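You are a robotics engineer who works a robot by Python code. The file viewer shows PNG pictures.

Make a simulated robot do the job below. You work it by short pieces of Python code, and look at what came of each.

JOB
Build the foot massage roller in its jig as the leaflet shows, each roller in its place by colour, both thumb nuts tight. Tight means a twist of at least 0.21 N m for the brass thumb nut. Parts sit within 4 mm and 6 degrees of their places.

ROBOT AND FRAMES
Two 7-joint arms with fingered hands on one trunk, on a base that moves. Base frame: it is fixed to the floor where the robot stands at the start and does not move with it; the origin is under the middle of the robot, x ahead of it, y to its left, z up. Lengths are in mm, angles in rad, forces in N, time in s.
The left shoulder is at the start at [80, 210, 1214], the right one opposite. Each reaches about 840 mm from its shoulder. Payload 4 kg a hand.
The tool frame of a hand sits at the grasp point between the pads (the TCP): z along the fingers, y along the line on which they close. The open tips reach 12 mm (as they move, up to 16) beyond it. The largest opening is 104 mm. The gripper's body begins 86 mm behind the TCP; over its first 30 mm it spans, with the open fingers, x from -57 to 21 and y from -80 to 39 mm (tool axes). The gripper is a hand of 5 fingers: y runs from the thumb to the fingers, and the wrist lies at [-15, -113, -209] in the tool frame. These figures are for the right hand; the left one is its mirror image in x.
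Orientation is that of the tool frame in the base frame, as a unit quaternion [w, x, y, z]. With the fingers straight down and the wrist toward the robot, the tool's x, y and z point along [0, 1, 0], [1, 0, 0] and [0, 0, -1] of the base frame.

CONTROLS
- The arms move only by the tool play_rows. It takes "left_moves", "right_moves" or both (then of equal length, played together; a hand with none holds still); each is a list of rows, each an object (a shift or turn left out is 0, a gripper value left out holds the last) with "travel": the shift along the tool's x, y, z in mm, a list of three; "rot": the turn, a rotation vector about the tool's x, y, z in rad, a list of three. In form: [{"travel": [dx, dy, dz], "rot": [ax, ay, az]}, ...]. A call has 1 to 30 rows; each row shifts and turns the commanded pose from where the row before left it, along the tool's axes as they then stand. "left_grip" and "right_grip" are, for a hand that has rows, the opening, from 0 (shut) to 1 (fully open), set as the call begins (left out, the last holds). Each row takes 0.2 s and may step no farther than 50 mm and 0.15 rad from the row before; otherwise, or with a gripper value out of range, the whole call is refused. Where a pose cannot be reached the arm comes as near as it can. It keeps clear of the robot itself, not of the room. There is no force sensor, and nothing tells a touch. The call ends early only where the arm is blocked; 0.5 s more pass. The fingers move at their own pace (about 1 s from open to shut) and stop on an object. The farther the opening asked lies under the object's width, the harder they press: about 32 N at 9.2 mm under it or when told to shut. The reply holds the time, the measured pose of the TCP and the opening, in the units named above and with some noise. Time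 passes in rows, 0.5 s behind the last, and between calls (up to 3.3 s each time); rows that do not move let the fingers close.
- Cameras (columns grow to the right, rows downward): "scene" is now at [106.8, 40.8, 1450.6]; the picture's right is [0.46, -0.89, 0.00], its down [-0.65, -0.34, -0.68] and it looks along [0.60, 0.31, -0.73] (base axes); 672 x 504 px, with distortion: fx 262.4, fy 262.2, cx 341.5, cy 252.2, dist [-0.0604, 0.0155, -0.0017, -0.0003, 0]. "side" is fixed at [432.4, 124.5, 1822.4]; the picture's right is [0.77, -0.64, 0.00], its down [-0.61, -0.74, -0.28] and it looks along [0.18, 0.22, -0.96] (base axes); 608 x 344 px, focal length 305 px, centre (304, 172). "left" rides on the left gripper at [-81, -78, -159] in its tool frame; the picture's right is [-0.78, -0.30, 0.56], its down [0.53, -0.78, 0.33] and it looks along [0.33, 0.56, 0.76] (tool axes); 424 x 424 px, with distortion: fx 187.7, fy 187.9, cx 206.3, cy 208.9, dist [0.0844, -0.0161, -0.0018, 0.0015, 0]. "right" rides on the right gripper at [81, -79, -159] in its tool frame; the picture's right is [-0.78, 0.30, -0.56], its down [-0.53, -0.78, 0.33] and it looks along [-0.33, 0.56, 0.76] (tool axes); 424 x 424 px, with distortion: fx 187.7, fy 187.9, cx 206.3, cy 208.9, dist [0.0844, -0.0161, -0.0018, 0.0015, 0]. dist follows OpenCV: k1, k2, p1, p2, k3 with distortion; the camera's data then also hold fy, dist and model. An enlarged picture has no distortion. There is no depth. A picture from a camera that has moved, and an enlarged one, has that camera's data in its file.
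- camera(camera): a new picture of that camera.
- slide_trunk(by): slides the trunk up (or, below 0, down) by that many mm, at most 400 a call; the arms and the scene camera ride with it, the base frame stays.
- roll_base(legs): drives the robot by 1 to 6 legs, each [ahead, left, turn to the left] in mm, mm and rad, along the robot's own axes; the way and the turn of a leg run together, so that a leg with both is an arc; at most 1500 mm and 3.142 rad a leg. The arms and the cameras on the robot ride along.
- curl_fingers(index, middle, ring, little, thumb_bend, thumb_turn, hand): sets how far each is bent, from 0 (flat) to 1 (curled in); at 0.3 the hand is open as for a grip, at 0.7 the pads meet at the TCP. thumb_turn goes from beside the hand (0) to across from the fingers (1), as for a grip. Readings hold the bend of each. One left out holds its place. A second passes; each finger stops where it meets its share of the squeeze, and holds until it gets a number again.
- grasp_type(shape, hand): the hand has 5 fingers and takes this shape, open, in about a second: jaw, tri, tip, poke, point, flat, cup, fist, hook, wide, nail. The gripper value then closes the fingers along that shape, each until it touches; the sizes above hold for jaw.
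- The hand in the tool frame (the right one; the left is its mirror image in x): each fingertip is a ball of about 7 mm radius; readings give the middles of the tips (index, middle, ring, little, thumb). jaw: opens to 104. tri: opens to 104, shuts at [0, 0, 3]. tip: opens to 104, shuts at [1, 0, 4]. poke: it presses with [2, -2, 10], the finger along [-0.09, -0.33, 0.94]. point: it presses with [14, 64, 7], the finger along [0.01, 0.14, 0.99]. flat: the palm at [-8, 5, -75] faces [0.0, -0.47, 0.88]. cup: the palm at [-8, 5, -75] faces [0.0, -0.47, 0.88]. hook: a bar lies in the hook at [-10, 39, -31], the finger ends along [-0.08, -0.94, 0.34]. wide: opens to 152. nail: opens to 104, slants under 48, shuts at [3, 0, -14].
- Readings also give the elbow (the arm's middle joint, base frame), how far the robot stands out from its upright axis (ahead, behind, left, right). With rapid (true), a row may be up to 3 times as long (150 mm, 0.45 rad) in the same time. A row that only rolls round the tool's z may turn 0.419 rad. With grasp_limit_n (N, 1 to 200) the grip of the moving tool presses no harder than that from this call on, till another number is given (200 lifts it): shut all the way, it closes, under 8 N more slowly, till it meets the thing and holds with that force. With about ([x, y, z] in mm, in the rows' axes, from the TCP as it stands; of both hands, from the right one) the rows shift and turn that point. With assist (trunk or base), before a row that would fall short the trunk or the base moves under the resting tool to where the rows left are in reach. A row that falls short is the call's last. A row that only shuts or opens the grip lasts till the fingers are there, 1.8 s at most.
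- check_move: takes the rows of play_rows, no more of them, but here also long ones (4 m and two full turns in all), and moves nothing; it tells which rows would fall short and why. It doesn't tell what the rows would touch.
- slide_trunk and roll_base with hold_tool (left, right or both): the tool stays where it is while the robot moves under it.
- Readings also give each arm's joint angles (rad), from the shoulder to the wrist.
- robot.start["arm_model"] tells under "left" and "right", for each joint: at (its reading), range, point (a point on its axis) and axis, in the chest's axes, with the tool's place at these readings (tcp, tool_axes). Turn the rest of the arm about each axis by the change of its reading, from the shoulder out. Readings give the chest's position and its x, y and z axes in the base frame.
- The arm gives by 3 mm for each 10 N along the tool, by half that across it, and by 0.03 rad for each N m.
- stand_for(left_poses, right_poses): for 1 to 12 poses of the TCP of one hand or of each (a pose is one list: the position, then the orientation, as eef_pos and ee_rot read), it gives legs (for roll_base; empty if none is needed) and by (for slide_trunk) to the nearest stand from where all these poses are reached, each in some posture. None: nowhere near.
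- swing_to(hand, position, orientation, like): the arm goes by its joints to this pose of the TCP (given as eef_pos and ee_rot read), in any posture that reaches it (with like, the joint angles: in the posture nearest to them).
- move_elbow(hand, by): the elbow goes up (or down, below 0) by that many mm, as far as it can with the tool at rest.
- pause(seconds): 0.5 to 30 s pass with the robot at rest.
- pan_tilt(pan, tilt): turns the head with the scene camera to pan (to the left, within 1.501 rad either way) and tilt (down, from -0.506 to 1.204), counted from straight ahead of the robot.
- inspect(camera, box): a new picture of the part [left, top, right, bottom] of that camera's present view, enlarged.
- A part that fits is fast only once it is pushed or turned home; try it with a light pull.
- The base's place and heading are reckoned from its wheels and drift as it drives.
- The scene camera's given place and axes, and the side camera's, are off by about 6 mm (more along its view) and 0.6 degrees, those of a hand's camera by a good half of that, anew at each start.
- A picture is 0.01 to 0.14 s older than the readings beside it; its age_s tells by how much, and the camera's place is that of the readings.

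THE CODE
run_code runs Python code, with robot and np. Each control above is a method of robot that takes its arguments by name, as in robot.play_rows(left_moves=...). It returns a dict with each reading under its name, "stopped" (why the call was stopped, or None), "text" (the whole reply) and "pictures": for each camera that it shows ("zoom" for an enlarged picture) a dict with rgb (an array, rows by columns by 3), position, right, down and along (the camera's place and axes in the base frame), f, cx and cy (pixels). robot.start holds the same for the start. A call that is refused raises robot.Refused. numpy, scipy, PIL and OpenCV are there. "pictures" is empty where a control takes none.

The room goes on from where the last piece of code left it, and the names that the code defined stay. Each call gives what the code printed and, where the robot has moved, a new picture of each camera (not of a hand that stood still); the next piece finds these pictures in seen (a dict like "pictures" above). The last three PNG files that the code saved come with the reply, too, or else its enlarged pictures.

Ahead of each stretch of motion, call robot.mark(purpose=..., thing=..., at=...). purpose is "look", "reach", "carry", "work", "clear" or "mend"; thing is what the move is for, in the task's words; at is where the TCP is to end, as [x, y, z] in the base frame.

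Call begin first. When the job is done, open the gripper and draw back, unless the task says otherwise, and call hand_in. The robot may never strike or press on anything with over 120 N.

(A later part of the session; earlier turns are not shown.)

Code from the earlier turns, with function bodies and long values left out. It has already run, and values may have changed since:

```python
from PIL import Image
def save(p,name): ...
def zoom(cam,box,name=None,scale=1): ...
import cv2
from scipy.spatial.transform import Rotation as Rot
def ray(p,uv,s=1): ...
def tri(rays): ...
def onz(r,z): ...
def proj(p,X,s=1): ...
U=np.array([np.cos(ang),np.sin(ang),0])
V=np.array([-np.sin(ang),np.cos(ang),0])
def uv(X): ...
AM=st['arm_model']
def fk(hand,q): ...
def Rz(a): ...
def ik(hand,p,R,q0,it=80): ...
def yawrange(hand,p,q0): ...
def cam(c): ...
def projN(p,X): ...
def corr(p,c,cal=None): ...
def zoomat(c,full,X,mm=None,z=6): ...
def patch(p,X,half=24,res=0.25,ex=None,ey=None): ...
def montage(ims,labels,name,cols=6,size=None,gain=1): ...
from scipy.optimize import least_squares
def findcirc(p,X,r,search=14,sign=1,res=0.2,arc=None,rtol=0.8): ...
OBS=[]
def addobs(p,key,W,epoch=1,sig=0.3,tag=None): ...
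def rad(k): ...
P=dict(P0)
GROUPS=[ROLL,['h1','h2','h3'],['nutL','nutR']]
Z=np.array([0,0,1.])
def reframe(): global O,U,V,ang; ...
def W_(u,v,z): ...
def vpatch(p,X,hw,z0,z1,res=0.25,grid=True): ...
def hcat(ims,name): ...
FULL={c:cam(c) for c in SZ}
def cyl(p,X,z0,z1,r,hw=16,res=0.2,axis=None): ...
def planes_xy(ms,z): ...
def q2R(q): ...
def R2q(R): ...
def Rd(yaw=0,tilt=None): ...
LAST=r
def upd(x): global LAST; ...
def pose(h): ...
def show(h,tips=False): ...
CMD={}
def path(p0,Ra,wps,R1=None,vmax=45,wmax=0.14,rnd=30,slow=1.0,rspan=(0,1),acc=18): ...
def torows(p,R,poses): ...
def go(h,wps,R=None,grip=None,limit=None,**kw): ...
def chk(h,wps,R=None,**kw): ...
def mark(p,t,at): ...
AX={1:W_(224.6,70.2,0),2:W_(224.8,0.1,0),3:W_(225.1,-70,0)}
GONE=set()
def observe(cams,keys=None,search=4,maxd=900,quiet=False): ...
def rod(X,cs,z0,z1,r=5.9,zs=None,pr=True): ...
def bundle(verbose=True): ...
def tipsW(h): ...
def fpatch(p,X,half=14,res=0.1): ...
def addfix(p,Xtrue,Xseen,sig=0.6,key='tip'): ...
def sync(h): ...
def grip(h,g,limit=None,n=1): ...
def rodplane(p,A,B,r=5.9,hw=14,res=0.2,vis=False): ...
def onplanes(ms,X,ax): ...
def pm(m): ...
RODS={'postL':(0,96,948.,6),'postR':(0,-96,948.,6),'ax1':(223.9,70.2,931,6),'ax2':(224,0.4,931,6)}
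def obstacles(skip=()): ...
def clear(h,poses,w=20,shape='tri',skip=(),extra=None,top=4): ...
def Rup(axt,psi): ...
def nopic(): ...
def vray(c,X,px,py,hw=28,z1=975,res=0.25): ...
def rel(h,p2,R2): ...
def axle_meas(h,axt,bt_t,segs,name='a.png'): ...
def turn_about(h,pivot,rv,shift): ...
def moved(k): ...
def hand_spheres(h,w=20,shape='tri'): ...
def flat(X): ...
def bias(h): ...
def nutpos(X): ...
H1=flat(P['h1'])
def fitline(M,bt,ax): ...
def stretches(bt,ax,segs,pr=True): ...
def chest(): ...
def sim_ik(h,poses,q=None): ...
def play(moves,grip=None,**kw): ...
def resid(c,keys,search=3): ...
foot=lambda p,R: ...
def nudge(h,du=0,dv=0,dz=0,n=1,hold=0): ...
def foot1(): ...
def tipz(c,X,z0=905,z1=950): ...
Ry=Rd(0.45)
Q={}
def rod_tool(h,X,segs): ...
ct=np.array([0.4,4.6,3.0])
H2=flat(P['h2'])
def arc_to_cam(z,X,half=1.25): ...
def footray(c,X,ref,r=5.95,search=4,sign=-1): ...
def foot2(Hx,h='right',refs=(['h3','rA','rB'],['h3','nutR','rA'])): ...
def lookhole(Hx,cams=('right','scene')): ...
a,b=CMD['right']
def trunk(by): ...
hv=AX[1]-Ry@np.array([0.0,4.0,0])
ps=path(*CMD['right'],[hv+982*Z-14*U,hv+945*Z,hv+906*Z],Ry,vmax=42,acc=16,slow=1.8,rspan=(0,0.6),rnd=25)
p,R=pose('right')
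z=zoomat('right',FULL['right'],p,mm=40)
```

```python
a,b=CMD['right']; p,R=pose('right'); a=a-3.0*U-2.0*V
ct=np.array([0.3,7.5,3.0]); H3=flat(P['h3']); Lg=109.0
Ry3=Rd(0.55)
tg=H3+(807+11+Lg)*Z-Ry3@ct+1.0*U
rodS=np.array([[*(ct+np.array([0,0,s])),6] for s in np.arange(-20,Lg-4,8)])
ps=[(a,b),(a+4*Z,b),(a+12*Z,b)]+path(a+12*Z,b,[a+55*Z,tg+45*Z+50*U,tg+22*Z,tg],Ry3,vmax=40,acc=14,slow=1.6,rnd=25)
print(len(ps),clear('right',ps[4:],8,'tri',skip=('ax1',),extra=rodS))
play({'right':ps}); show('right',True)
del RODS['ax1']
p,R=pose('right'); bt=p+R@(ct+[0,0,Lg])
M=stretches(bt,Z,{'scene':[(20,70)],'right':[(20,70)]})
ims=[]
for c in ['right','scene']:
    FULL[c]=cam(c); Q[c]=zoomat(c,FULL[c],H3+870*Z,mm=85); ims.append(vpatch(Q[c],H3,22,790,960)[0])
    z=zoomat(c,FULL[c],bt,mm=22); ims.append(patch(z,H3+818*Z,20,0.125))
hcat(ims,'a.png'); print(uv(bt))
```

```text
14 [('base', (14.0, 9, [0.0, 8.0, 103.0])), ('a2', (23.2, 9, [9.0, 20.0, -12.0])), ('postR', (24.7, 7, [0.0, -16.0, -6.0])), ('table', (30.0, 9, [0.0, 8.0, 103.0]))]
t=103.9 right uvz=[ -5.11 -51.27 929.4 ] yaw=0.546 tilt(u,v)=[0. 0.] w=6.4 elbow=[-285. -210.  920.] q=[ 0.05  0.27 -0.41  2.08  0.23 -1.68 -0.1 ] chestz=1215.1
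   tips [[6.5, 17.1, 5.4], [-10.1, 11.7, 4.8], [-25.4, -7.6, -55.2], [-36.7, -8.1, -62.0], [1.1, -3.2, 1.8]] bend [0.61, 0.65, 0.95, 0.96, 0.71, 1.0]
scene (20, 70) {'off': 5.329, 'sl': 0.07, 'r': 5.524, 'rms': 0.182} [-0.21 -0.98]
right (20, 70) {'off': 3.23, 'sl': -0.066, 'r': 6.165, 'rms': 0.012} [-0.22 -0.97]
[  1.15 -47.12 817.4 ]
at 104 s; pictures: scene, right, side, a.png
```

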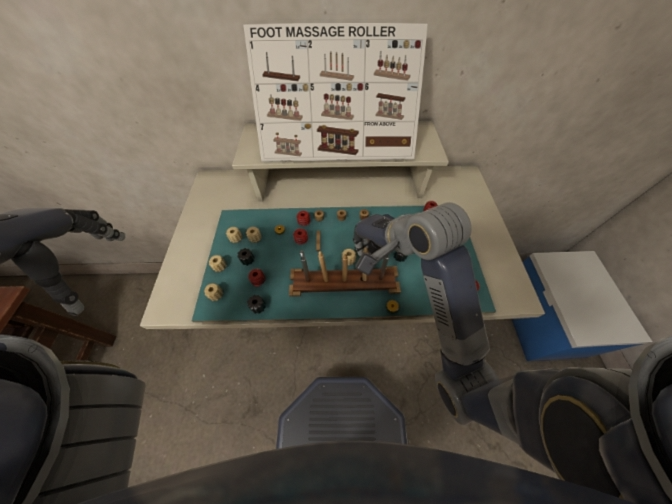

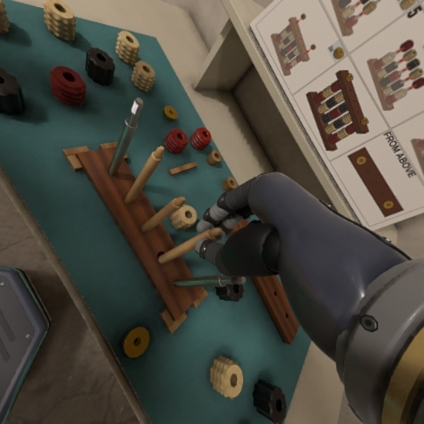

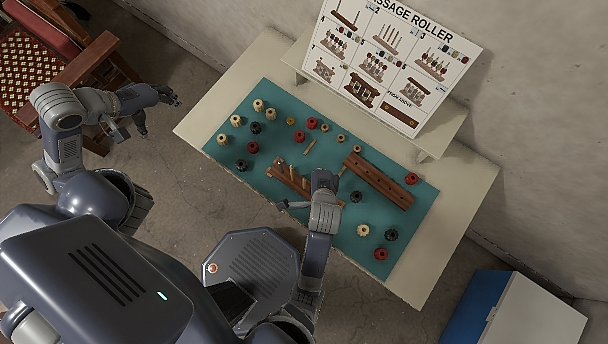

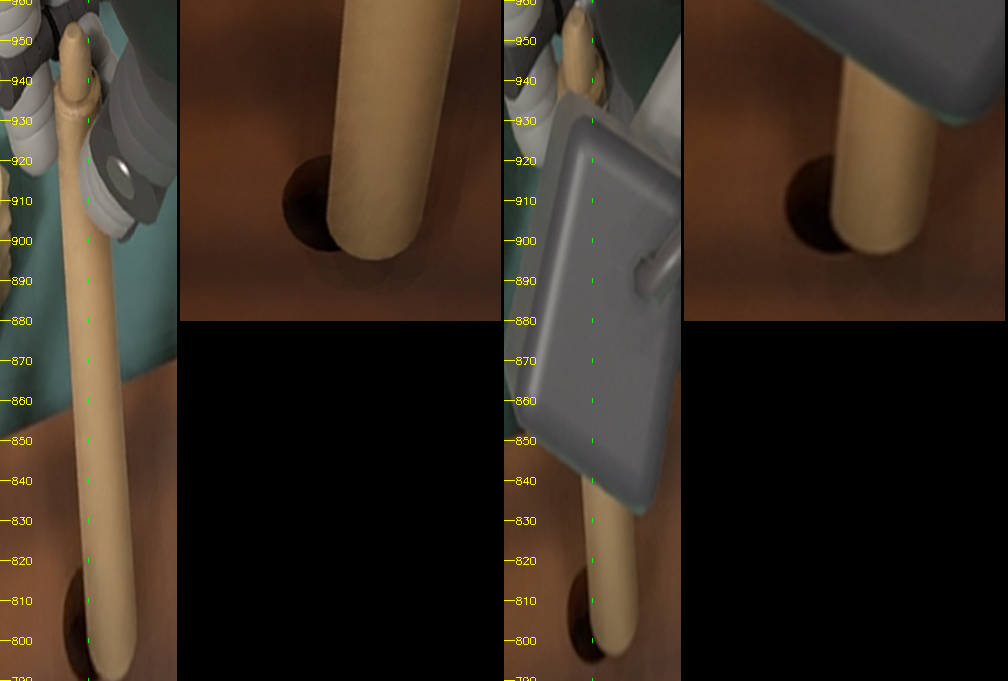

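```python
X0=W_(-6,-52.3,818)
r1,v1=footray('right',X0,['nutR','cM','cR']); r2,v2=footray('scene',X0,['nutR','rA','cR'])
X,e=tri([r1,r2]);print(uv(X),e)
f=(onz(r1,818)+onz(r2,818))/2
rs=resid('right',['nutR','cM','cR']); d=np.mean([x[1] for x in rs],0); print(rs)
btw=f-Z; pin=p+R@ct-d[0]*U-d[1]*V; axw=(pin-btw)/np.linalg.norm(pin-btw); bt_t=R.T@(btw+d[0]*U+d[1]*V-p); print(axw@U,axw@V)
a,b=turn_about('right',btw,np.cross(axw,Z),H3+810.5*Z-btw)
ps=path(*CMD['right'],[a],b,acc=2.5,vmax=2.5,wmax=0.025); o=sim_ik('right',ps);print(len(ps),o[-1][:2],clear('right',[(a-16*Z,b)],20,top=2))
mark('work','axle into the right-hand hole',H3+908*Z)
play({'right':ps+[ps[-1]]}); show('right',True)
f=foot2(H3,refs=(['nutR','cM','cR'],['nutR','rA','cR']))
```

```text
right resid [-0.75  0.59] ['cM', 'cR'] r 5.98 0.95 [ -5.76 -52.74 818.  ]
  scene resid [-0.01  0.02] ['nutR', 'rA'] r 6.06 0.77 [ -5.64 -52.09 818.  ]
[ -6.41 -52.23 819.58] [0.32057597110228936, 0.32057597110230257]
[('cM', array([-0.81,  0.35])), ('cR', array([-0.69,  0.84]))]
0.06921820340482583 0.04286735719337353
4 (array([ 0.08,  0.17, -0.4 ,  2.11,  0.22, -1.54, -0.16]), True) [('postR', (4.5, 0, [-30.0, -7.0, -57.0])), ('a2', (18.3, 0, [9.0, 31.0, -20.0]))]
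t=105.0 right uvz=[ -7.4  -50.56 921.5 ] yaw=0.553 tilt(u,v)=[3.92 2.79] w=6.4 elbow=[-321. -206.  916.] q=[ 0.09  0.16 -0.4   2.12  0.23 -1.54 -0.17] chestz=1215.1
   tips [[6.5, 17.1, 5.4], [-10.1, 11.7, 4.8], [-25.4, -7.6, -55.2], [-36.7, -8.1, -62.0], [1.1, -3.2, 1.8]] bend [0.61, 0.65, 0.95, 0.96, 0.71, 1.0]
  right resid [0.53 1.31] ['cM', 'cR'] r 5.94 1.0 [ -0.41 -46.78 810.38]
  scene resid [-0.05  0.06] ['nutR', 'rA'] r 5.46 0.6 [ -0.49 -46.69 810.38]
scene (25, 70) {'off': 0.186, 'sl': 0.002, 'r': 5.923, 'rms': 0.08} [-0.21 -0.98]
right (25, 70) {'off': -0.644, 'sl': -0.008, 'r': 5.938, 'rms': 0.007} [-0.14 -0.99]
pred [ -1.04 -45.64 810.38] hand [ -0.41 -46.78 810.38] scene [ -0.49 -46.69 810.38] pinch [ -1.   -46.22 919.14]
at 105 s; pictures: scene, right, side, a.png
```

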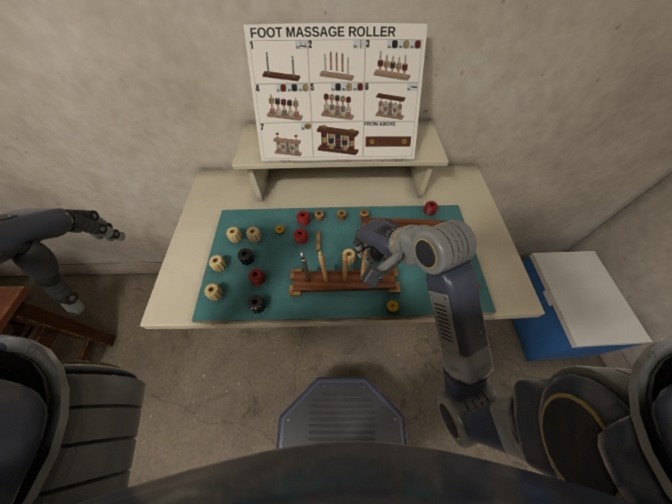

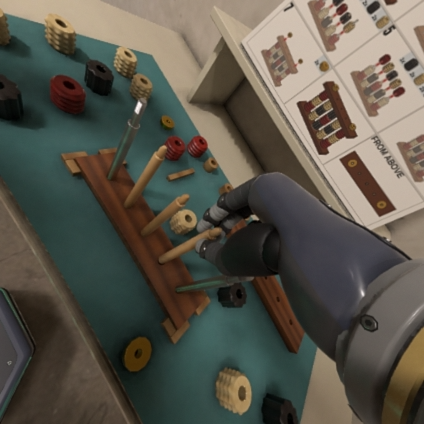

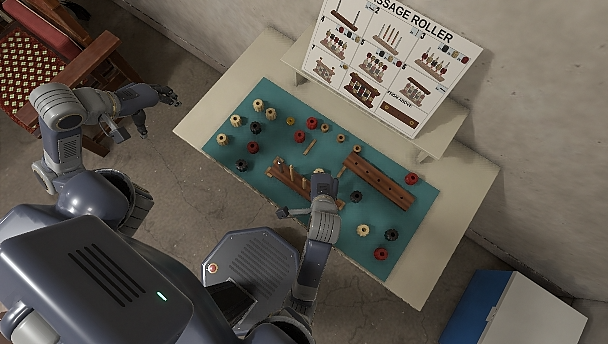

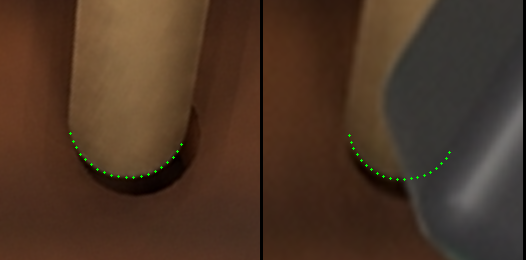

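```python
a,b=CMD['right']
play({'right':[(a-0.7*V+0.2*U-z_*Z,b) for z_ in (0.6,1.8,3.2,4.6,6)]}); show('right',True)
lookhole(H3)
```

```text
t=106.3 right uvz=[ -6.38 -52.58 915.8 ] yaw=0.553 tilt(u,v)=[3.76 2.77] w=6.4 elbow=[-323. -203.  913.] q=[ 0.09  0.14 -0.4   2.1   0.23 -1.52 -0.18] chestz=1215.1
   tips [[6.5, 17.1, 5.4], [-10.1, 11.7, 4.8], [-25.4, -7.6, -55.2], [-36.7, -8.1, -62.0], [1.1, -3.2, 1.8]] bend [0.61, 0.65, 0.95, 0.96, 0.71, 1.0]
at 106 s; pictures: scene, right, side, a.png
```

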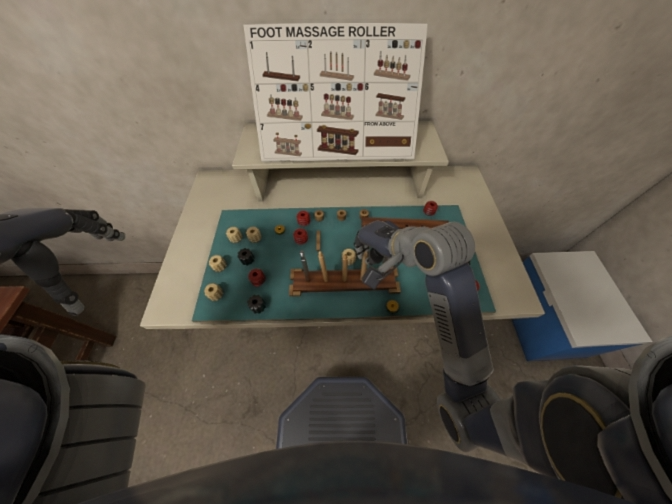

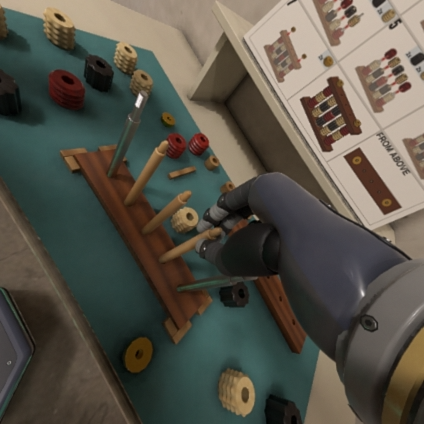

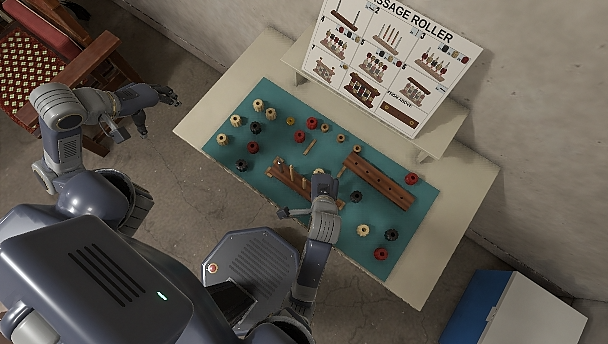

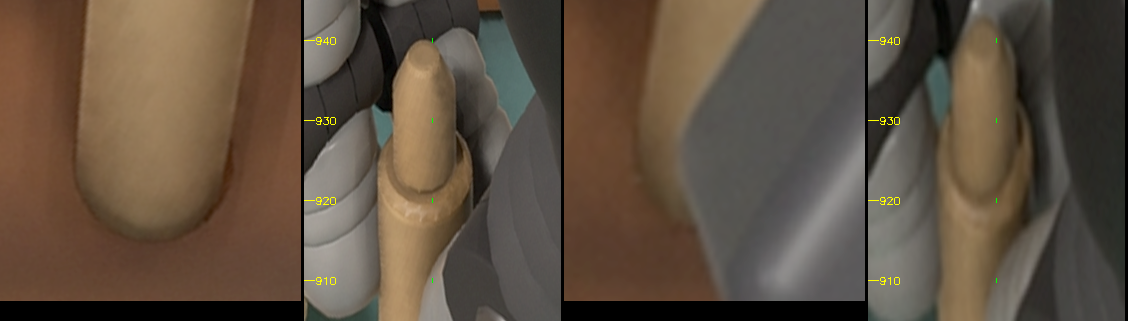

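```python
a,b=CMD['right']
play({'right':[(a-0.3*V-z_*Z,b) for z_ in (2.5,5.5,8.5,10.5)]}); show('right',True)
mark('clear','axle',H3+975*Z)
grip('right',0.24,8); RODS['a3']=(0,-48,931,6); show('right',True)
lookhole(H3)
for k,Hx in (('a1',H1),('a2',H2),('a3',H3)):
    M=stretches(Hx+807*Z,Z,{'scene':[(25,85)],'left':[(25,85)],'right':[(25,85)]})
```

```text
t=107.5 right uvz=[ -5.31 -53.59 908.2 ] yaw=0.555 tilt(u,v)=[4.08 2.82] w=6.5 elbow=[-330. -204.  914.] q=[ 0.1   0.12 -0.39  2.09  0.23 -1.48 -0.2 ] chestz=1213.3
   tips [[7.0, 18.1, 4.5], [-10.1, 11.7, 4.8], [-25.4, -7.6, -55.2], [-36.7, -8.1, -62.0], [1.2, -1.7, 2.3]] bend [0.6, 0.66, 0.95, 0.96, 0.71, 1.0]
t=108.9 right uvz=[ -5.77 -54.19 906.  ] yaw=0.553 tilt(u,v)=[4.01 2.73] w=26.0 elbow=[-332. -208.  914.] q=[ 0.09  0.11 -0.39  2.09  0.23 -1.48 -0.21] chestz=1213.2
   tips [[8.3, 19.5, 4.1], [-9.0, 20.3, 4.3], [-25.4, -7.6, -55.2], [-36.7, -8.1, -62.0], [1.0, -19.3, 3.2]] bend [0.6, 0.6, 0.95, 0.96, 0.6, 1.0]
scene (25, 85) {'off': -3.431, 'sl': -0.057, 'r': 5.925, 'rms': 0.034} [ 0.09 -1.  ]
left (25, 85) {'off': 5.08, 'sl': -0.102, 'r': 6.225, 'rms': 0.16} [-0.76 -0.65]
right (25, 85) {'off': -2.945, 'sl': -0.019, 'r': 5.778, 'rms': 0.013} [ 0.53 -0.85]
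scene (25, 85) {'off': 0.179, 'sl': 0.002, 'r': 6.021, 'rms': 0.018} [-0.07 -1.  ]
right (25, 85) {'off': -1.204, 'sl': 0.002, 'r': 6.081, 'rms': 0.007} [ 0.24 -0.97]
scene (25, 85) {'off': 0.083, 'sl': -0.003, 'r': 6.035, 'rms': 0.044} [-0.21 -0.98]
right (25, 85) {'off': -0.443, 'sl': 0.0, 'r': 6.025, 'rms': 0.013} [-0.13 -0.99]
at 109 s; pictures: scene, right, side, a.png
```

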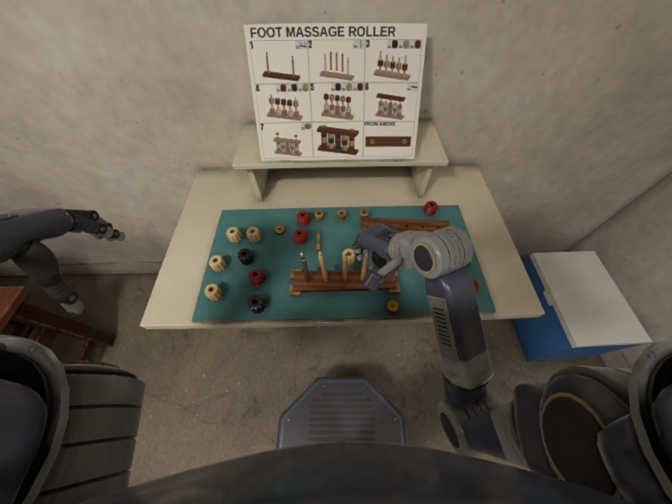

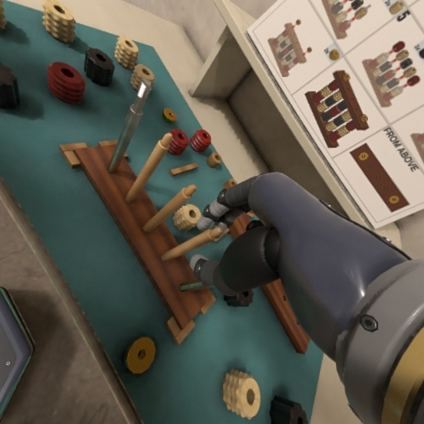

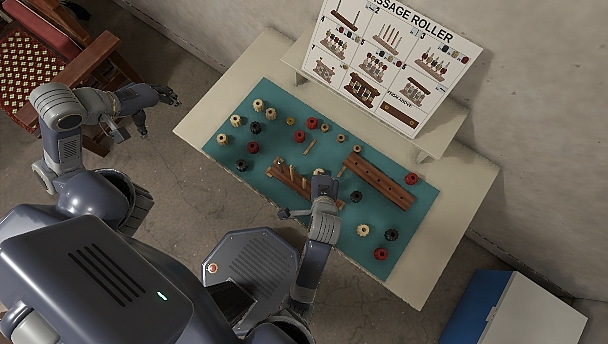

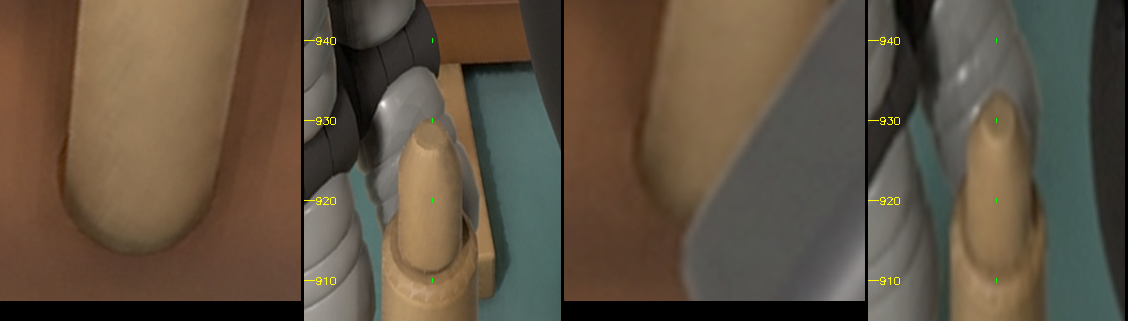

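```python
ZM=790.6
# drop doubtful sightings of the two parts that moved, and remeasure them
OBS[:]=[o for o in OBS if o['key'] not in('rB','nutL')]
observe(['scene','side','left','right'],keys=['rB','nutL','rC','cB','rA','cR','cM','nutR','kA'],search=6,maxd=1300)
sdp=bundle(1); reframe(); print(P['h2'],uv(P['rB']),uv(P['nutL']))
H1,H2,H3=[flat(P[k]) for k in ('h1','h2','h3')]
ZG=P['cA'][2]-10.0
yaws=np.arange(-1.8,1.81,0.2)
print('      ',' '.join('%4.1f'%y for y in yaws))
for h,ks in (('right',['cM','kM','cR','kR','rD','rE']),('left',['cM','rA','rB','rC','kA','kB','cA','cB','cC','cD'])):
    for k in ks:
        row=[]
        for y in yaws:
            g=flat(P[k])+ZG*Z; c=clear(h,[(g+dz*Z,Rd(y)) for dz in (0,15,30,50)],56,skip=(k,'table'),top=1)[0][1][0]
            q,ok=sim_ik(h,[(g+40*Z,Rd(y*f)) for f in (0,0.5,1)]+[(g,Rd(y))],q=np.array([-0.2,0.6,-0.3,1.6,0.2,-1.5,0]))[-1][:2]
            row.append('%4d'%min(c,99) if ok else '   x')
        print(h[0],k,' ',' '.join(row))
nopic()
```

```text
s:rB[ 0.6 -2.5] s:nutL[-0.1  0.1] s:rC[-0.2 -0.1] s:cB[-0.1 -0.1] s:rA[-0.1 -0. ] s:cM[0.4 0.2] s:nutR[-0.  0.] s:kA[-0.1 -0.1] s:nutL[ 0.1 -0. ] s:rC[-0.  -0.3] s:cB[ 0.  -0.2] s:cR[-0.1 -0.3] l:rB[ 1.3 -1.1] l:nutL[0.3 1.6] l:rC[0.5 1.5] l:cB[0.2 1.5] l:rA[0.3 1.2] l:kA[0.2 1.3] r:rB[-1.6 -1.6] r:nutL[-2.4  1.3] r:rC[-2.4  1.2] r:cB[-2.5  1.2] r:rA[-2.3  0.7] r:cR[-1.6  1.8] r:cM[-1.8  1.3] r:kA[-2.4  1. ]
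scene [-0.32  0.23 -0.  ] [-6.01 -0.35  5.89] sd [0.05 0.06 0.06] [0.75 0.66 0.81] rms 0.06
side [-0.37  0.01 -0.2 ] [ 4.73  1.58 -7.53] sd [0.09 0.08 0.07] [1.44 1.74 0.85] rms 0.44
left [-0.18 -0.2   0.07] [ 0.17 -0.14  1.86] sd [0.08 0.08 0.07] [0.8  0.74 0.95] rms 0.39
right [-0.25  0.05 -0.36] [-1.8 -0.6  1.1] sd [0.05 0.06 0.06] [0.37 0.33 0.71] rms 0.18
cost 158.1 bad [('left', 't27.2', 'rB_164', 3.14), ('side', 't27.2', 'rB_164', 3.65)]
[587.13 302.13 806.82] [141.76 122.97 826.22] [174.14 188.39 805.9 ]
       -1.8 -1.6 -1.4 -1.2 -1.0 -0.8 -0.6 -0.4 -0.2 -0.0  0.2  0.4  0.6  0.8  1.0  1.2  1.4  1.6  1.8
r cM      5    4    0   -3   -3   -9  -15  -15  -11  -10  -13  -10   -2    0    6   17   19   12   13
r kM     29   24   14    3   -2   -2    4   10    9   10    9   10   12   16   21   28   36   31   24
r cR     16   16   17   17   17   14   21   29   38   39   39   37   32   24   19   16   17   22   19
r kR     29   27   20   17   17   21   15    7    1   -1    0    4   11   20   29   34   25   19   17
r rD      x    x  -38  -17    0   -4   -7   -9   -9   -8   -9  -10  -14  -18    x    x    x    x    x
r rE     17   20   27   32   25   16    8    2   -1    0   -1    0    5   12   16   17   16   17   22
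l cM     10   15   25   18    9    2    0   -4  -12  -15  -14   -8  -11  -12   -8    0    2    3    4
l rA     25   34   37   34   31   30   23   15    8    4    3    2    3    2    5   12   20   17   19
l rB     16   20   26   25   17    8    1   -3   -4   -3   -4    0    7   14   14   15   14   16   13
l rC      x    8    8    8    9   12    8    0   -3   -3    0    6   14   23   21    4   -8    x    x
l kA     14    8    4    5    9   13    6    3    3    3    4    3    2    5   11   12    6    3    4
l kB     37    x   32   30   30   24   15    8    3    3    3    3    6   13   22   13   15   29   30
l cA     -9   -7   -9   -8   -4    4   12   19   24   27   20   15   14   10    2   -4   -8   -9   -6
l cB     -7   -9   -7   -3    3   12   12    6    3    4    8   15   11    2   -5   -8   -9   -8   -9
l cC      8    4    4    3    4    8   16   21   14   11   11   15   21   30   28   20   12    6    4
l cD     41   38   36   35   35   30   22   14   10   10   10   11   15   22   31   40   44    x   37
at 109 s; pictures: a.png
```

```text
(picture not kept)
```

```python
OBS[:]=[o for o in OBS if not(o['key']=='rB_164' and o['tag']=='t27.2')]
sync('left')
g=flat(P['rA'])+ZG*Z; Rl=Rd(-0.7)
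seq=path(*CMD['left'],[g+120*Z,g],Rl)
seq2=path(g,Rl,[g+120*Z,W_(0,96,990),W_(0,96,886)],Rd(-0.6)); seq3=path(W_(0,96,886),Rd(-0.6),[W_(0,96,990),W_(0,-48,990),W_(0,-48,900)]); seq4=path(W_(0,-48,900),Rd(-0.6),[W_(0,-48,990),W_(209,119,950),W_(209,119,816)],Rd(-0.8))
o=sim_ik('left',seq+seq2+seq3+seq4)
for i in range(0,len(o),4): print(i,o[i][0],o[i][1],o[i][2].round())
x=robot.check_move(left_moves=torows(*CMD['left'],[seq[len(seq)//2],seq[-1],(W_(0,96,990),Rd(-0.6)),(W_(0,-48,990),Rd(-0.6)),(W_(209,119,950),Rd(-0.8)),(W_(209,119,816),Rd(-0.8))]));print(x['text'])
nopic()
```

```text
0 [-1.43 -1.13  2.44  2.3   1.52 -1.9   0.28] True [-379.  485. 1071.]
4 [-1.66 -0.81  1.92  2.22  1.   -1.59  0.06] True [-329.  437. 1002.]
8 [-1.58 -0.58  1.54  1.85  0.88 -1.2  -0.47] True [-349.  391.  964.]
12 [-1.73 -0.72  1.74  1.97  0.99 -1.36 -0.31] True [-318.  419.  985.]
16 [-1.84 -1.1   1.48  2.24  0.94 -0.99  0.36] False [-276.  486. 1078.]
20 [-1.25  0.41  1.26  2.06 -0.01 -1.66 -0.67] True [-320.  110.  936.]
24 [-1.21  0.73  0.91  2.02 -0.37 -1.81 -0.54] True [-287.   39.  981.]
28 [-1.41  0.52  0.99  1.83 -0.29 -1.47 -0.3 ] True [-333.   84.  948.]
32 [-1.12  0.8   0.89  1.82 -0.35 -1.72 -0.59] True [-263.   29.  996.]
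36 [-0.61  0.97  0.91  1.38 -0.22 -1.63 -0.95] True [-152.   67. 1034.]
40 [-0.44  0.89  0.96  1.01 -0.1  -1.33 -1.16] True [-142.  108. 1015.]
left hand would fall short: row 3, 4, 5, 6 (row 3: joint 1 at its end (1 is at the shoulder); short by 112.0 mm and 0.052 rad; another posture of the arm reaches the last pose; with assist the robot looks for a place from which the rows are in reach)
left fingertips at the last pose, as now bent (base frame): [[804.0, 434.0, 815.0], [813.0, 448.0, 814.0], [823.0, 462.0, 818.0], [828.0, 476.0, 837.0], [707.0, 499.0, 815.0]]
at 109 s; pictures: scene, side, a.png
```

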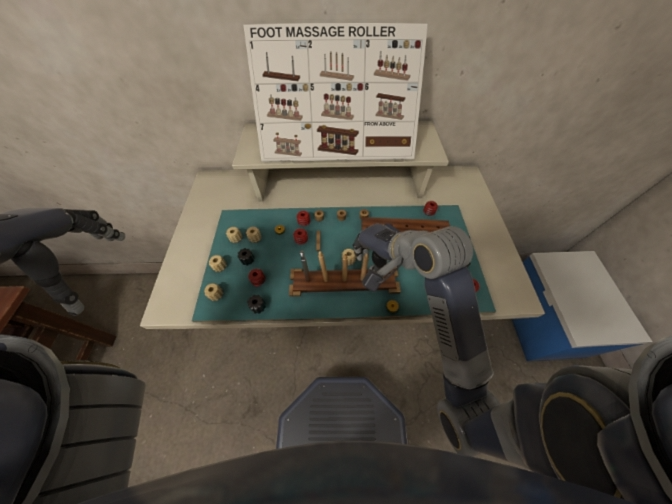

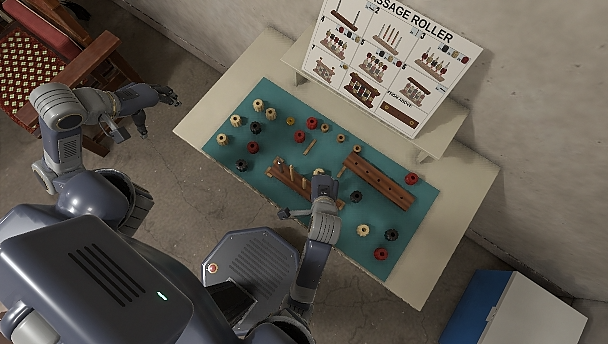

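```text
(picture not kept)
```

```python
qr=np.array([0.1,0.4,-0.4,1.9,0.3,-1.7,0.0]); print(fk('right',qr)[0],fk('left',qr)[0],fk('right',qr)[2][3],fk('left',qr)[2][3])
tgL=W_(0,245,1010)
o=sim_ik('left',[(tgL,Rl)],q=qr); print(o)
# elbow a little more outward
best=None
for q3 in (-0.3,-0.6,-0.9):
    q0=qr.copy();q0[2]=q3;q0[0]=0.2-q3*0.5
    o=sim_ik('left',[(tgL,Rl)],q=q0)[0]; print(q3,o)
nopic()
```

```text
[ 448.51  -69.14 -292.35] [ 448.59   66.   -292.24] [ 176.89 -229.2  -283.46] [ 176.92  226.28 -282.75]
[(array([ 1.11,  0.77, -0.85,  2.04,  1.11, -1.78, -0.25]), True, array([-254.84,  407.8 ,  989.62]))]
-0.3 (array([ 1.21,  0.86, -0.98,  2.04,  1.19, -1.68, -0.2 ]), True, array([-266.34,  434.77, 1010.52]))
-0.6 (array([ 1.22,  0.88, -1.  ,  2.04,  1.2 , -1.66, -0.19]), True, array([-268.08,  438.82, 1014.23]))
-0.9 (array([ 0.9 ,  0.65, -0.57,  2.04,  0.97, -1.94, -0.35]), True, array([-234.55,  359.61,  964.81]))
at 109 s; pictures: a.png
```

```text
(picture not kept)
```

```python
tgL=W_(0,245,1000)
mark('reach','red roller',flat(P['rA'])+ZG*Z)
upd(robot.grasp_type(shape='tri',hand='left'))
upd(robot.swing_to(hand='left',position=tgL.tolist(),orientation=R2q(Rl),like=[1.1,0.77,-0.85,2.04,1.11,-1.78,-0.25])); show('left',True)
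CMD['left']=(tgL,Rl)
YAWP={'cM':1.3,'kM':0.8,'rE':0.9,'kR':0.8,'cR':0.5,'rA':-0.7,'cD':-0.7,'cC':-0.5,'kB':-0.7,'rB':-1.0,'rC':-0.8,'cB':-0.6,'kA':-0.6,'cA':-0.4}
OPEN=0.54
def reach_path(h,k,zs=972,R=None,g=None):
    c0,Rc=CMD[h]; g=flat(P[k])+ZG*Z if g is None else g; R=Rd(YAWP[k]) if R is None else R
    near=abs(uv(c0)[0])<40 and abs(uv(c0)[1])<130 and c0[2]<zs
    d=np.linalg.norm(flat(g-c0)); hz=max(g[2]+70,min(zs,zs-(d-110)*0.6))
    wp=([np.r_[c0[:2],zs+12]] if near else [])+[np.r_[g[:2],hz],g]
    L0=(zs-c0[2]) if near else 0; Lt=L0+d+hz-g[2]
    return path(c0,Rc,wp,R,rspan=(min(L0/Lt,0.5),max(0.6,1-(hz-g[2])*0.75/Lt)),vmax=45,acc=18,slow=2.0,rnd=28)
ps=reach_path('right','cM'); print(len(ps),clear('right',ps[:4],26,skip=('cM','table','a3')),clear('right',ps[4:],56,skip=('cM','table')))
o=sim_ik('right',ps);print(all(x[1] for x in o),o[-1])
nopic()
```

```text
Traceback (most recent call last):
  File "code78", line 4, in <module>
    upd(robot.swing_to(hand='left',position=tgL.tolist(),orientation=R2q(Rl),like=[1.1,0.77,-0.85,2.04,1.11,-1.78,-0.25])); show('left',True)
        ~~~~~~~~~~~~~~^^^^^^^^^^^^^^^^^^^^^^^^^^^^^^^^^^^^^^^^^^^^^^^^^^^^^^^^^^^^^^^^^^^^^^^^^^^^^^^^^^^^^^^^^^^^^^^^^^^
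Refused: it found no way there; nothing moved
at 110 s; pictures: scene, side
```

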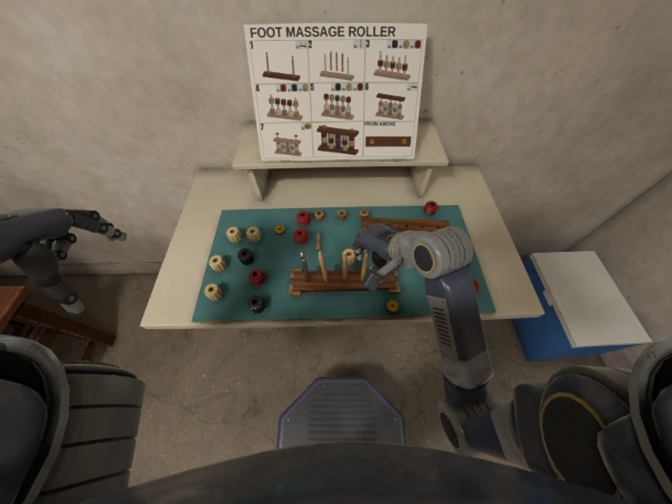

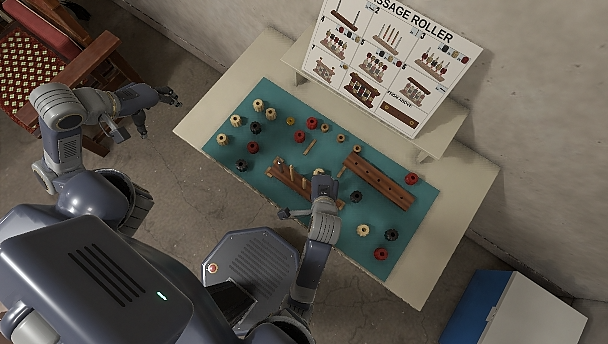

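```python
c_,Rc_=chest(); q0=np.array(LAST['left_joint angles']); lo,hi=np.array(AM['left']['range']).T
def fkw(h,q):
    p_,R_,pts,_=fk(h,q); return c_+Rc_@p_,Rc_@R_,c_+pts@Rc_.T
rng=np.random.default_rng(0)
for tg,Rt in [(W_(0,245,1000),Rl),(W_(0,245,930),Rl),(W_(-30,300,950),Rd(-0.4)),(W_(60,300,950),Rd(-0.3)),(W_(-60,330,930),Rd(0))]:
    res_=[]
    for i in range(40):
        q,ok=ik('left',Rc_.T@(tg-c_),Rc_.T@Rt,np.r_[rng.uniform(-1.5,1.5),rng.uniform(0.2,1),rng.uniform(-1,1.5),1.9,0,-1.5,0],60)
        if not ok or q[1]<0.05: continue
        T=np.array([fkw('left',q0+(q-q0)*s)[0] for s in np.linspace(0,1,25)]); a_,b_=T[0],T[-1]; e=(b_-a_)/np.linalg.norm(b_-a_)
        dev=np.linalg.norm((T-a_)-np.outer(np.clip((T-a_)@e,0,np.linalg.norm(b_-a_)),e),axis=1).max()
        res_.append((round(q[0],2),q,round(dev),round(min(a_[2],b_[2])-T[:,2].min()),round(min(uv(t)[1] for t in T))))
    res_.sort(key=lambda x:x[0]); print(uv(tg))
    for x in res_[::max(1,len(res_)//6)]: print('  ',x[1:])
nopic()
```

```text
[   0.  245. 1000.]
   (array([-0.59,  1.74,  1.69,  2.04, -1.11, -1.73, -2.11]), 216, 162, 229)
   (array([ 0.85,  0.59, -0.51,  2.04,  0.91, -1.95, -0.4 ]), 195, 77, 152)
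   (array([ 0.91,  0.62, -0.59,  2.04,  0.95, -1.92, -0.38]), 193, 74, 147)
   (array([ 0.96,  0.64, -0.65,  2.04,  0.97, -1.89, -0.36]), 191, 71, 144)
   (array([ 0.98,  0.64, -0.67,  2.04,  0.98, -1.88, -0.35]), 190, 70, 143)
   (array([ 1.02,  0.67, -0.73,  2.04,  1.01, -1.85, -0.33]), 188, 68, 139)
   (array([ 1.13,  0.74, -0.87,  2.04,  1.08, -1.77, -0.28]), 180, 60, 132)
[  0. 245. 930.]
   (array([-0.02,  0.34,  0.5 ,  2.01,  0.46, -1.98, -0.9 ]), 172, 60, 227)
   (array([ 0.12,  0.32,  0.34,  2.01,  0.51, -1.96, -0.85]), 177, 60, 220)
   (array([ 0.21,  0.31,  0.23,  2.01,  0.54, -1.95, -0.82]), 180, 59, 215)
   (array([ 0.29,  0.31,  0.14,  2.01,  0.57, -1.93, -0.8 ]), 183, 58, 209)
   (array([ 0.59,  0.31, -0.2 ,  2.01,  0.65, -1.88, -0.72]), 190, 53, 189)
   (array([ 0.83,  0.34, -0.47,  2.01,  0.72, -1.83, -0.65]), 193, 45, 172)
   (array([ 1.05,  0.39, -0.74,  2.01,  0.8 , -1.76, -0.58]), 189, 34, 154)
[-30. 300. 950.]
   (array([ 0.43,  0.29,  0.19,  2.14,  0.53, -1.99, -0.67]), 177, 64, 244)
   (array([ 0.47,  0.29,  0.15,  2.14,  0.53, -1.98, -0.66]), 178, 64, 242)
   (array([ 0.52,  0.28,  0.09,  2.14,  0.55, -1.97, -0.65]), 181, 64, 238)
   (array([ 0.69,  0.28, -0.09,  2.14,  0.59, -1.95, -0.61]), 186, 62, 226)
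   (array([ 0.76,  0.29, -0.17,  2.14,  0.61, -1.94, -0.59]), 188, 61, 221)
   (array([ 0.94,  0.3 , -0.38,  2.14,  0.65, -1.9 , -0.54]), 191, 57, 207)
   (array([ 1.14,  0.33, -0.6 ,  2.14,  0.71, -1.86, -0.49]), 192, 51, 193)
[ 60. 300. 950.]
   (array([-0.28,  0.65,  0.92,  1.88, -0.01, -1.88, -0.92]), 189, 97, 274)
   (array([-0.15,  0.57,  0.73,  1.88,  0.11, -1.88, -0.8 ]), 194, 96, 267)
   (array([ 0.03,  0.51,  0.49,  1.88,  0.22, -1.86, -0.68]), 200, 94, 255)
   (array([ 0.22,  0.47,  0.26,  1.88,  0.32, -1.83, -0.59]), 207, 92, 240)
   (array([ 0.33,  0.46,  0.12,  1.88,  0.37, -1.82, -0.54]), 210, 90, 231)
   (array([ 0.58,  0.47, -0.18,  1.88,  0.47, -1.77, -0.43]), 215, 82, 210)
   (array([ 0.86,  0.52, -0.53,  1.88,  0.6 , -1.7 , -0.31]), 216, 68, 184)
[-60. 330. 930.]
   (array([-0.62,  0.39,  1.45,  2.28,  0.1 , -1.89, -0.83]), 86, 23, 330)
   (array([-0.5 ,  0.23,  1.26,  2.28,  0.23, -1.86, -0.66]), 91, 24, 328)
   (array([-0.19,  0.13,  0.9 ,  2.28,  0.31, -1.83, -0.54]), 111, 34, 319)
   (array([ 0.15,  0.09,  0.54,  2.28,  0.35, -1.81, -0.49]), 134, 45, 302)
   (array([ 0.3 ,  0.09,  0.38,  2.28,  0.36, -1.81, -0.48]), 143, 48, 294)
   (array([ 0.87,  0.08, -0.21,  2.28,  0.39, -1.79, -0.43]), 175, 56, 254)
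   (array([ 1.16,  0.09, -0.51,  2.28,  0.41, -1.78, -0.41]), 187, 55, 233)
at 110 s; pictures: a.png
```

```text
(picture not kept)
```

```python
tgL=W_(0,255,925)
q,ok=ik('left',Rc_.T@(tgL-c_),Rc_.T@Rl,[1.0,0.38,-0.68,2.01,0.78,-1.78,-0.6]);print(q,ok)
pp=[fkw('left',q0+(q-q0)*s)[:2] for s in np.linspace(0,1,25)]
print([uv(x[0]).round().tolist() for x in pp[::3]]); cl=clear('left',pp,104);print(cl)
assert cl[0][1][0]>25
upd(robot.swing_to(hand='left',position=tgL.tolist(),orientation=R2q(Rl),like=q.tolist())); show('left',True)
CMD['left']=(tgL,Rl); nopic()
```

```text
[ 1.02  0.37 -0.67  1.99  0.79 -1.78 -0.64] True
[[-131.0, 364.0, 1113.0], [-177.0, 372.0, 1021.0], [-212.0, 333.0, 947.0], [-214.0, 269.0, 903.0], [-180.0, 207.0, 891.0], [-125.0, 170.0, 900.0], [-67.0, 166.0, 919.0], [-22.0, 196.0, 930.0], [-0.0, 255.0, 925.0]]
[('postL', (28.2, 18, [-9.0, 64.0, -5.0])), ('kB', (49.6, 12, [9.0, 68.0, -12.0])), ('a1', (67.9, 18, [-9.0, 59.0, 3.0])), ('table', (72.1, 12, [9.0, 59.0, 3.0]))]
t=116.2 left uvz=[ -0.75 254.   925.4 ] yaw=-0.698 tilt(u,v)=[-0.11 -0.03] w=102.0 elbow=[-295.  314.  931.] q=[ 1.07  0.38 -0.73  2.    0.8  -1.77 -0.63] chestz=1214.2
   tips [[-9.7, 58.3, 2.8], [9.5, 59.1, 4.5], [25.4, -7.2, -55.2], [36.3, -7.8, -62.2], [0.6, -60.5, 2.0]] bend [0.31, 0.3, 0.95, 0.96, 0.3, 0.97]
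at 116 s; pictures: scene, left, side, a.png
```

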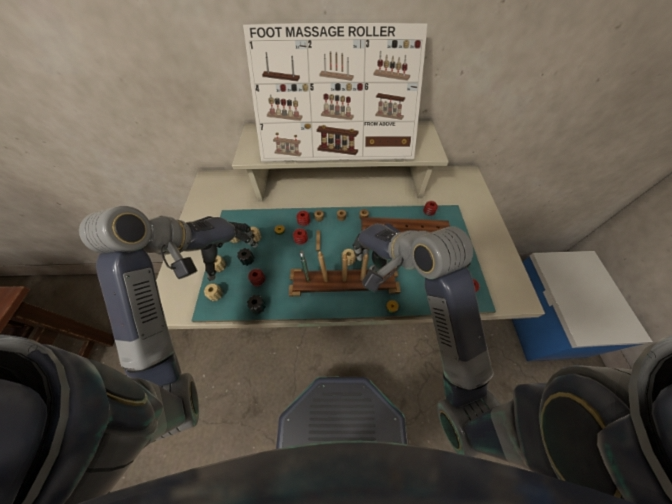

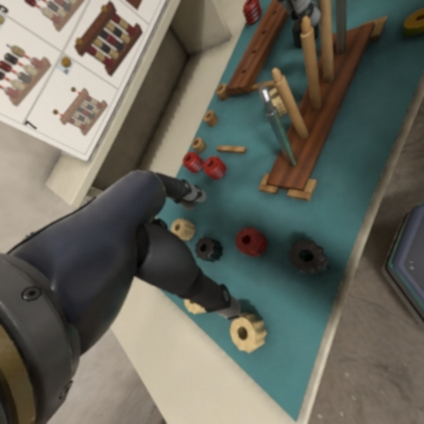

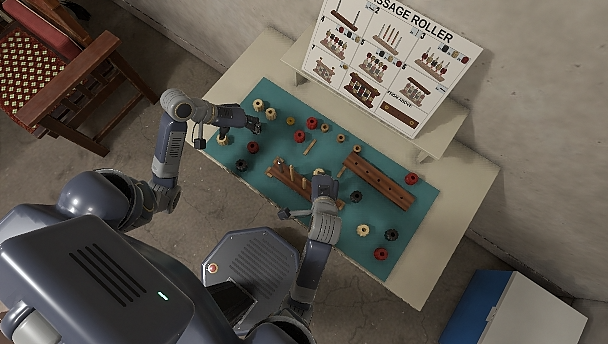

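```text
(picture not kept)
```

```python
YAWP={'cM':1.3,'kM':0.8,'rE':0.9,'kR':0.8,'cR':0.5,'rA':-0.7,'cD':-0.7,'cC':-0.5,'kB':-0.7,'rB':-1.0,'rC':-0.8,'cB':-0.6,'kA':-0.6,'cA':-0.4}
OPEN=0.54
def reach_path(h,k,zs=968,R=None,g=None):
    c0,Rc=CMD[h]; g=flat(P[k])+ZG*Z if g is None else g; R=Rd(YAWP[k]) if R is None else R
    near=abs(uv(c0)[0])<40 and abs(uv(c0)[1])<130 and c0[2]<zs
    d=np.linalg.norm(flat(g-c0)); hz=max(g[2]+70,min(zs,zs-(d-110)*0.6)) if near else g[2]+60
    wp=([np.r_[c0[:2],zs+12]] if near else [])+[np.r_[g[:2],hz],g]
    L0=(zs-c0[2]) if near else 0; Lt=L0+d+hz-g[2]
    return path(c0,Rc,wp,R,rspan=(min(L0/Lt,0.5),max(0.55,1-(hz-g[2])*0.75/Lt)),vmax=45,acc=18,slow=2.0,rnd=28)
_rad=rad
def rad(k): return 6.35 if k[:2]=='HB' else _rad(k)
for i,v in ((1,70),(2,0),(3,-69.7)):
    P['HB%d'%i]=W_(224.4,v,814.5)
GROUPS.append(['HB1','HB2','HB3'])
GONE|={'h1','h2','h3'}
observe(['left','scene','side','right'],search=5,maxd=1300)
sdp=bundle(1); reframe(); print(P['h2'],[uv(P[k]) for k in ('HB1','HB2','HB3','cM','rB')])
ps=reach_path('right','cM'); print(len(ps),clear('right',ps[:3],26,skip=('cM','table','a3')),clear('right',ps[3:],56,skip=('cM','table')))
o=sim_ik('right',ps);print(all(x[1] for x in o),o[-1])
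nopic()
```

```text
l:nutR[ 0.6 -1.5] l:cM[ 1.4 -1.5] l:r1[ 1.2 -2.2] l:r2[ 1.1 -2.2] l:r3[ 1.  -2.2] l:cB[ 1.9 -1.2] l:cD[ 1.2 -0.8] l:kA[ 1.6 -1.1] l:kB[ 1.3 -0.9] l:rA[ 1.2 -1.2] l:rB[ 1.6 -1.7] l:rC[ 2.  -1.8] l:HB1[ 0.1 -0.8] l:HB2[-0.  -0.4] l:HB3[-0.2 -0.4] s:nutL[-0.1 -0.1] s:nutR[ 0. -0.] s:cM[0.4 0.1] s:r3[-0.  -0.1] s:r4[-0.1 -0.1] s:r5[-0.2 -0. ] s:cD[-0. -0.] s:kA[-0.1 -0.1] s:kB[-0.1 -0.1] s:rA[-0.1 -0.1] s:rB[-0.1 -0. ] s:rC[-0.1 -0.1] s:rD[-0.1  0.1] s:HB1[-1.2 -0. ] s:HB2[-1.1  0.1] s:HB3[-1.1 -0. ] s:nutL[ 0.1 -0.1] s:r1[-0.  -0.1] s:r2[ 0.1 -0.1] s:r3[ 0.1 -0.2] s:r4[-0.1 -0.2] s:r5[-0.  -0.1] s:cA[-0.1 -0.2] s:cB[-0.1  0.1] s:rB[-0.1  0.1] s:rC[-0.1 -0.2] s:cR[-0.1 -0.1] s:HB1[-0.3 -0.4] s:HB2[-0.3 -0.3] s:HB3[-0.3 -0.4] r:nutL[-0.6  0.7] r:cM[-0.5  0.5] r:r4[-0.9  0.5] r:cA[-0.5  1.4] r:cB[-0.5  1.1] r:kA[-0.6  1. ] r:rA[-0.8  0.8] r:rB[-0.6  0.5] r:rC[-0.6  0.6] r:cR[-0.6  0.2] r:cC[-0.7  1.5] r:HB1[-2.6 -0.1]
scene [-0.32  0.23 -0.02] [-5.84 -0.29  5.78] sd [0.04 0.05 0.05] [0.67 0.59 0.73] rms 0.06
side [-0.4  -0.01 -0.22] [ 5.04  1.31 -7.59] sd [0.08 0.07 0.06] [1.28 1.55 0.76] rms 0.08
left [-0.17 -0.2   0.02] [0.61 0.4  1.76] sd [0.06 0.06 0.06] [0.6  0.55 0.82] rms 0.05
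right [-0.27  0.06 -0.39] [-1.79 -0.59  1.06] sd [0.05 0.05 0.06] [0.35 0.32 0.65] rms 0.17
cost 124.2 bad []
[587.04 301.92 806.86] [array([224.73,  70.02, 812.88]), array([224.78,   0.04, 812.86]), array([224.8 , -69.97, 812.86]), array([ 66.77, -14.6 , 826.35]), array([141.71, 122.94, 826.31])]
17 [('postR', (11.1, 0, [-34.0, 12.0, -60.0])), ('a2', (19.9, 0, [9.0, 29.0, -12.0])), ('a1', (69.8, 0, [9.0, 34.0, -20.0])), ('base', (95.7, 0, [0.0, -20.0, 3.0]))] [('postR', (19.9, 13, [45.0, -80.0, -165.0])), ('base', (22.6, 13, [0.0, -35.0, 3.0])), ('a3', (28.0, 13, [0.0, -42.0, -95.0])), ('a2', (40.5, 0, [9.0, 35.0, 3.0]))]
True (array([ 0.09,  0.49, -0.42,  1.35,  0.73, -1.42, -0.97]), True, array([-222.5 , -219.56,  940.43]))
at 116 s; pictures: a.png
```

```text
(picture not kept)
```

```python
def feats(): return [k for k in P if k[:2] not in('po','ax') and k not in GONE and '_' not in k]
def localize(h,skip=(),maxd=480,pr=True):
    """true hand pose from the hand camera's view of known circles"""
    p,R=pose(h); FULL[h]=cam(h); rays=[]
    for k in feats():
        if k in skip: continue
        X=P[k]; d=X-FULL[h]['position']
        if np.linalg.norm(d)>maxd or -d[2]/np.linalg.norm(d)<0.45: continue
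        z=zoomat(h,FULL[h],X,mm=14)
        if z is None: continue
        f=findcirc(z,X,rad(k),5)
        if f and f['inl']>0.62 and f['score']>0.7 and abs(f['r']-rad(k))<0.45:
            dd=f['W']-z['position']; rays.append((k,z['position'],dd/np.linalg.norm(dd)))
    def res(x):
        Rr=Rot.from_rotvec(x[:3]).as_matrix(); out=[]
        for k,o,d in rays:
            o2=p+Rr@(o-p)+x[3:]; d2=Rr@d; v=P[k]-o2; e=np.cross(v,d2)/0.2; n=np.linalg.norm(e)
            out.append(e*np.sqrt(4*np.log1p(n*n/4))/max(n,1e-9))
        return np.concatenate(out+[x[:3]/0.0025,x[3:]/1.3])
    f=least_squares(res,np.zeros(6),x_scale=[.002]*3+[1]*3); x=f.x; sd_=np.sqrt(np.diag(np.linalg.inv(f.jac.T@f.jac)))
    if pr: print('loc',h,[k for k,_,_ in rays],'shift',np.array([x[3:]@U,x[3:]@V,x[5]]),'rot',np.degrees(x[:3]),'sd',sd_[3:],'cost',round(2*f.cost,1))
    return p+x[3:],Rot.from_rotvec(x[:3]).as_matrix()@R
def bore_in_hand(h,zt,guess=(0,0),search=7,r=6.8):
    """centre of the roller's top bore in the tool frame, for a top at tool z = zt"""
    p,R=pose(h); FULL[h]=cam(h); X=p+R@np.array([guess[0],guess[1],zt]); z=zoomat(h,FULL[h],X,mm=24)
    f=findcirc(z,X,r,search,res=0.125)
    if f is None: print('bore not found'); return None,z['rgb']
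    o=z['position']; d=f['W']-o; ot=R.T@(o-p); dt=R.T@d; c=ot+dt*(zt-ot[2])/dt[2]
    print('bore',c,'r',round(f['r'],2),'score',round(f['score'],2),'inl',round(f['inl'],2))
    im=z['rgb'].copy()
    for t in np.linspace(0,6.28,24): cv2.circle(im,tuple(projN(z,f['W']+f['r']*(U*np.cos(t)+V*np.sin(t))).round().astype(int).tolist()),1,(0,255,0),-1)
    return c,im
ZT=P['cA'][2]
mark('reach','cream roller',flat(P['cM'])+ZG*Z)
play({'right':ps,'left':[CMD['left']]},{'right':OPEN,'left':OPEN},grasp_limit_n=6); show('right',True); show('left',True)
pt,Rt=localize('right',skip=('cM',)); print('roller in tool',Rt.T@(P['cM']-pt))
c,im=bore_in_hand('right',pt[2]-ZT); Image.fromarray(im).save('a.png')
```

```text
t=120.1 right uvz=[ 66.72 -16.24 815.8 ] yaw=1.298 tilt(u,v)=[0.17 0.19] w=54.8 elbow=[-226. -217.  940.] q=[ 0.08  0.48 -0.41  1.36  0.73 -1.43 -0.98] chestz=1214.0
   tips [[7.6, 34.6, 3.7], [-8.9, 34.9, 3.9], [-25.4, -7.6, -55.2], [-36.7, -8.1, -62.0], [0.3, -36.0, 3.0]] bend [0.49, 0.48, 0.95, 0.96, 0.5, 1.0]
t=120.1 left uvz=[ -0.28 254.22 925.3 ] yaw=-0.701 tilt(u,v)=[-0.11 -0.03] w=55.1 elbow=[-295.  315.  931.] q=[ 1.07  0.38 -0.73  2.    0.8  -1.77 -0.63] chestz=1214.0
   tips [[-9.7, 35.1, 3.3], [9.1, 35.3, 3.7], [25.4, -7.2, -55.2], [37.5, -7.5, -62.7], [0.1, -36.4, 3.2]] bend [0.48, 0.49, 0.95, 0.96, 0.49, 1.0]
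loc right ['nutL', 'r1', 'r2', 'kB', 'rB'] shift [-0.2  -0.35 -0.79] rot [-0.14 -0.06  0.06] sd [0.26 0.16 0.18] cost 2.2
roller in tool [  0.27   2.   -11.35]
bore [  3.55  -5.07 -11.33] r 6.25 score 0.32 inl 0.25
at 120 s; pictures: scene, right, left, side, a.png
```

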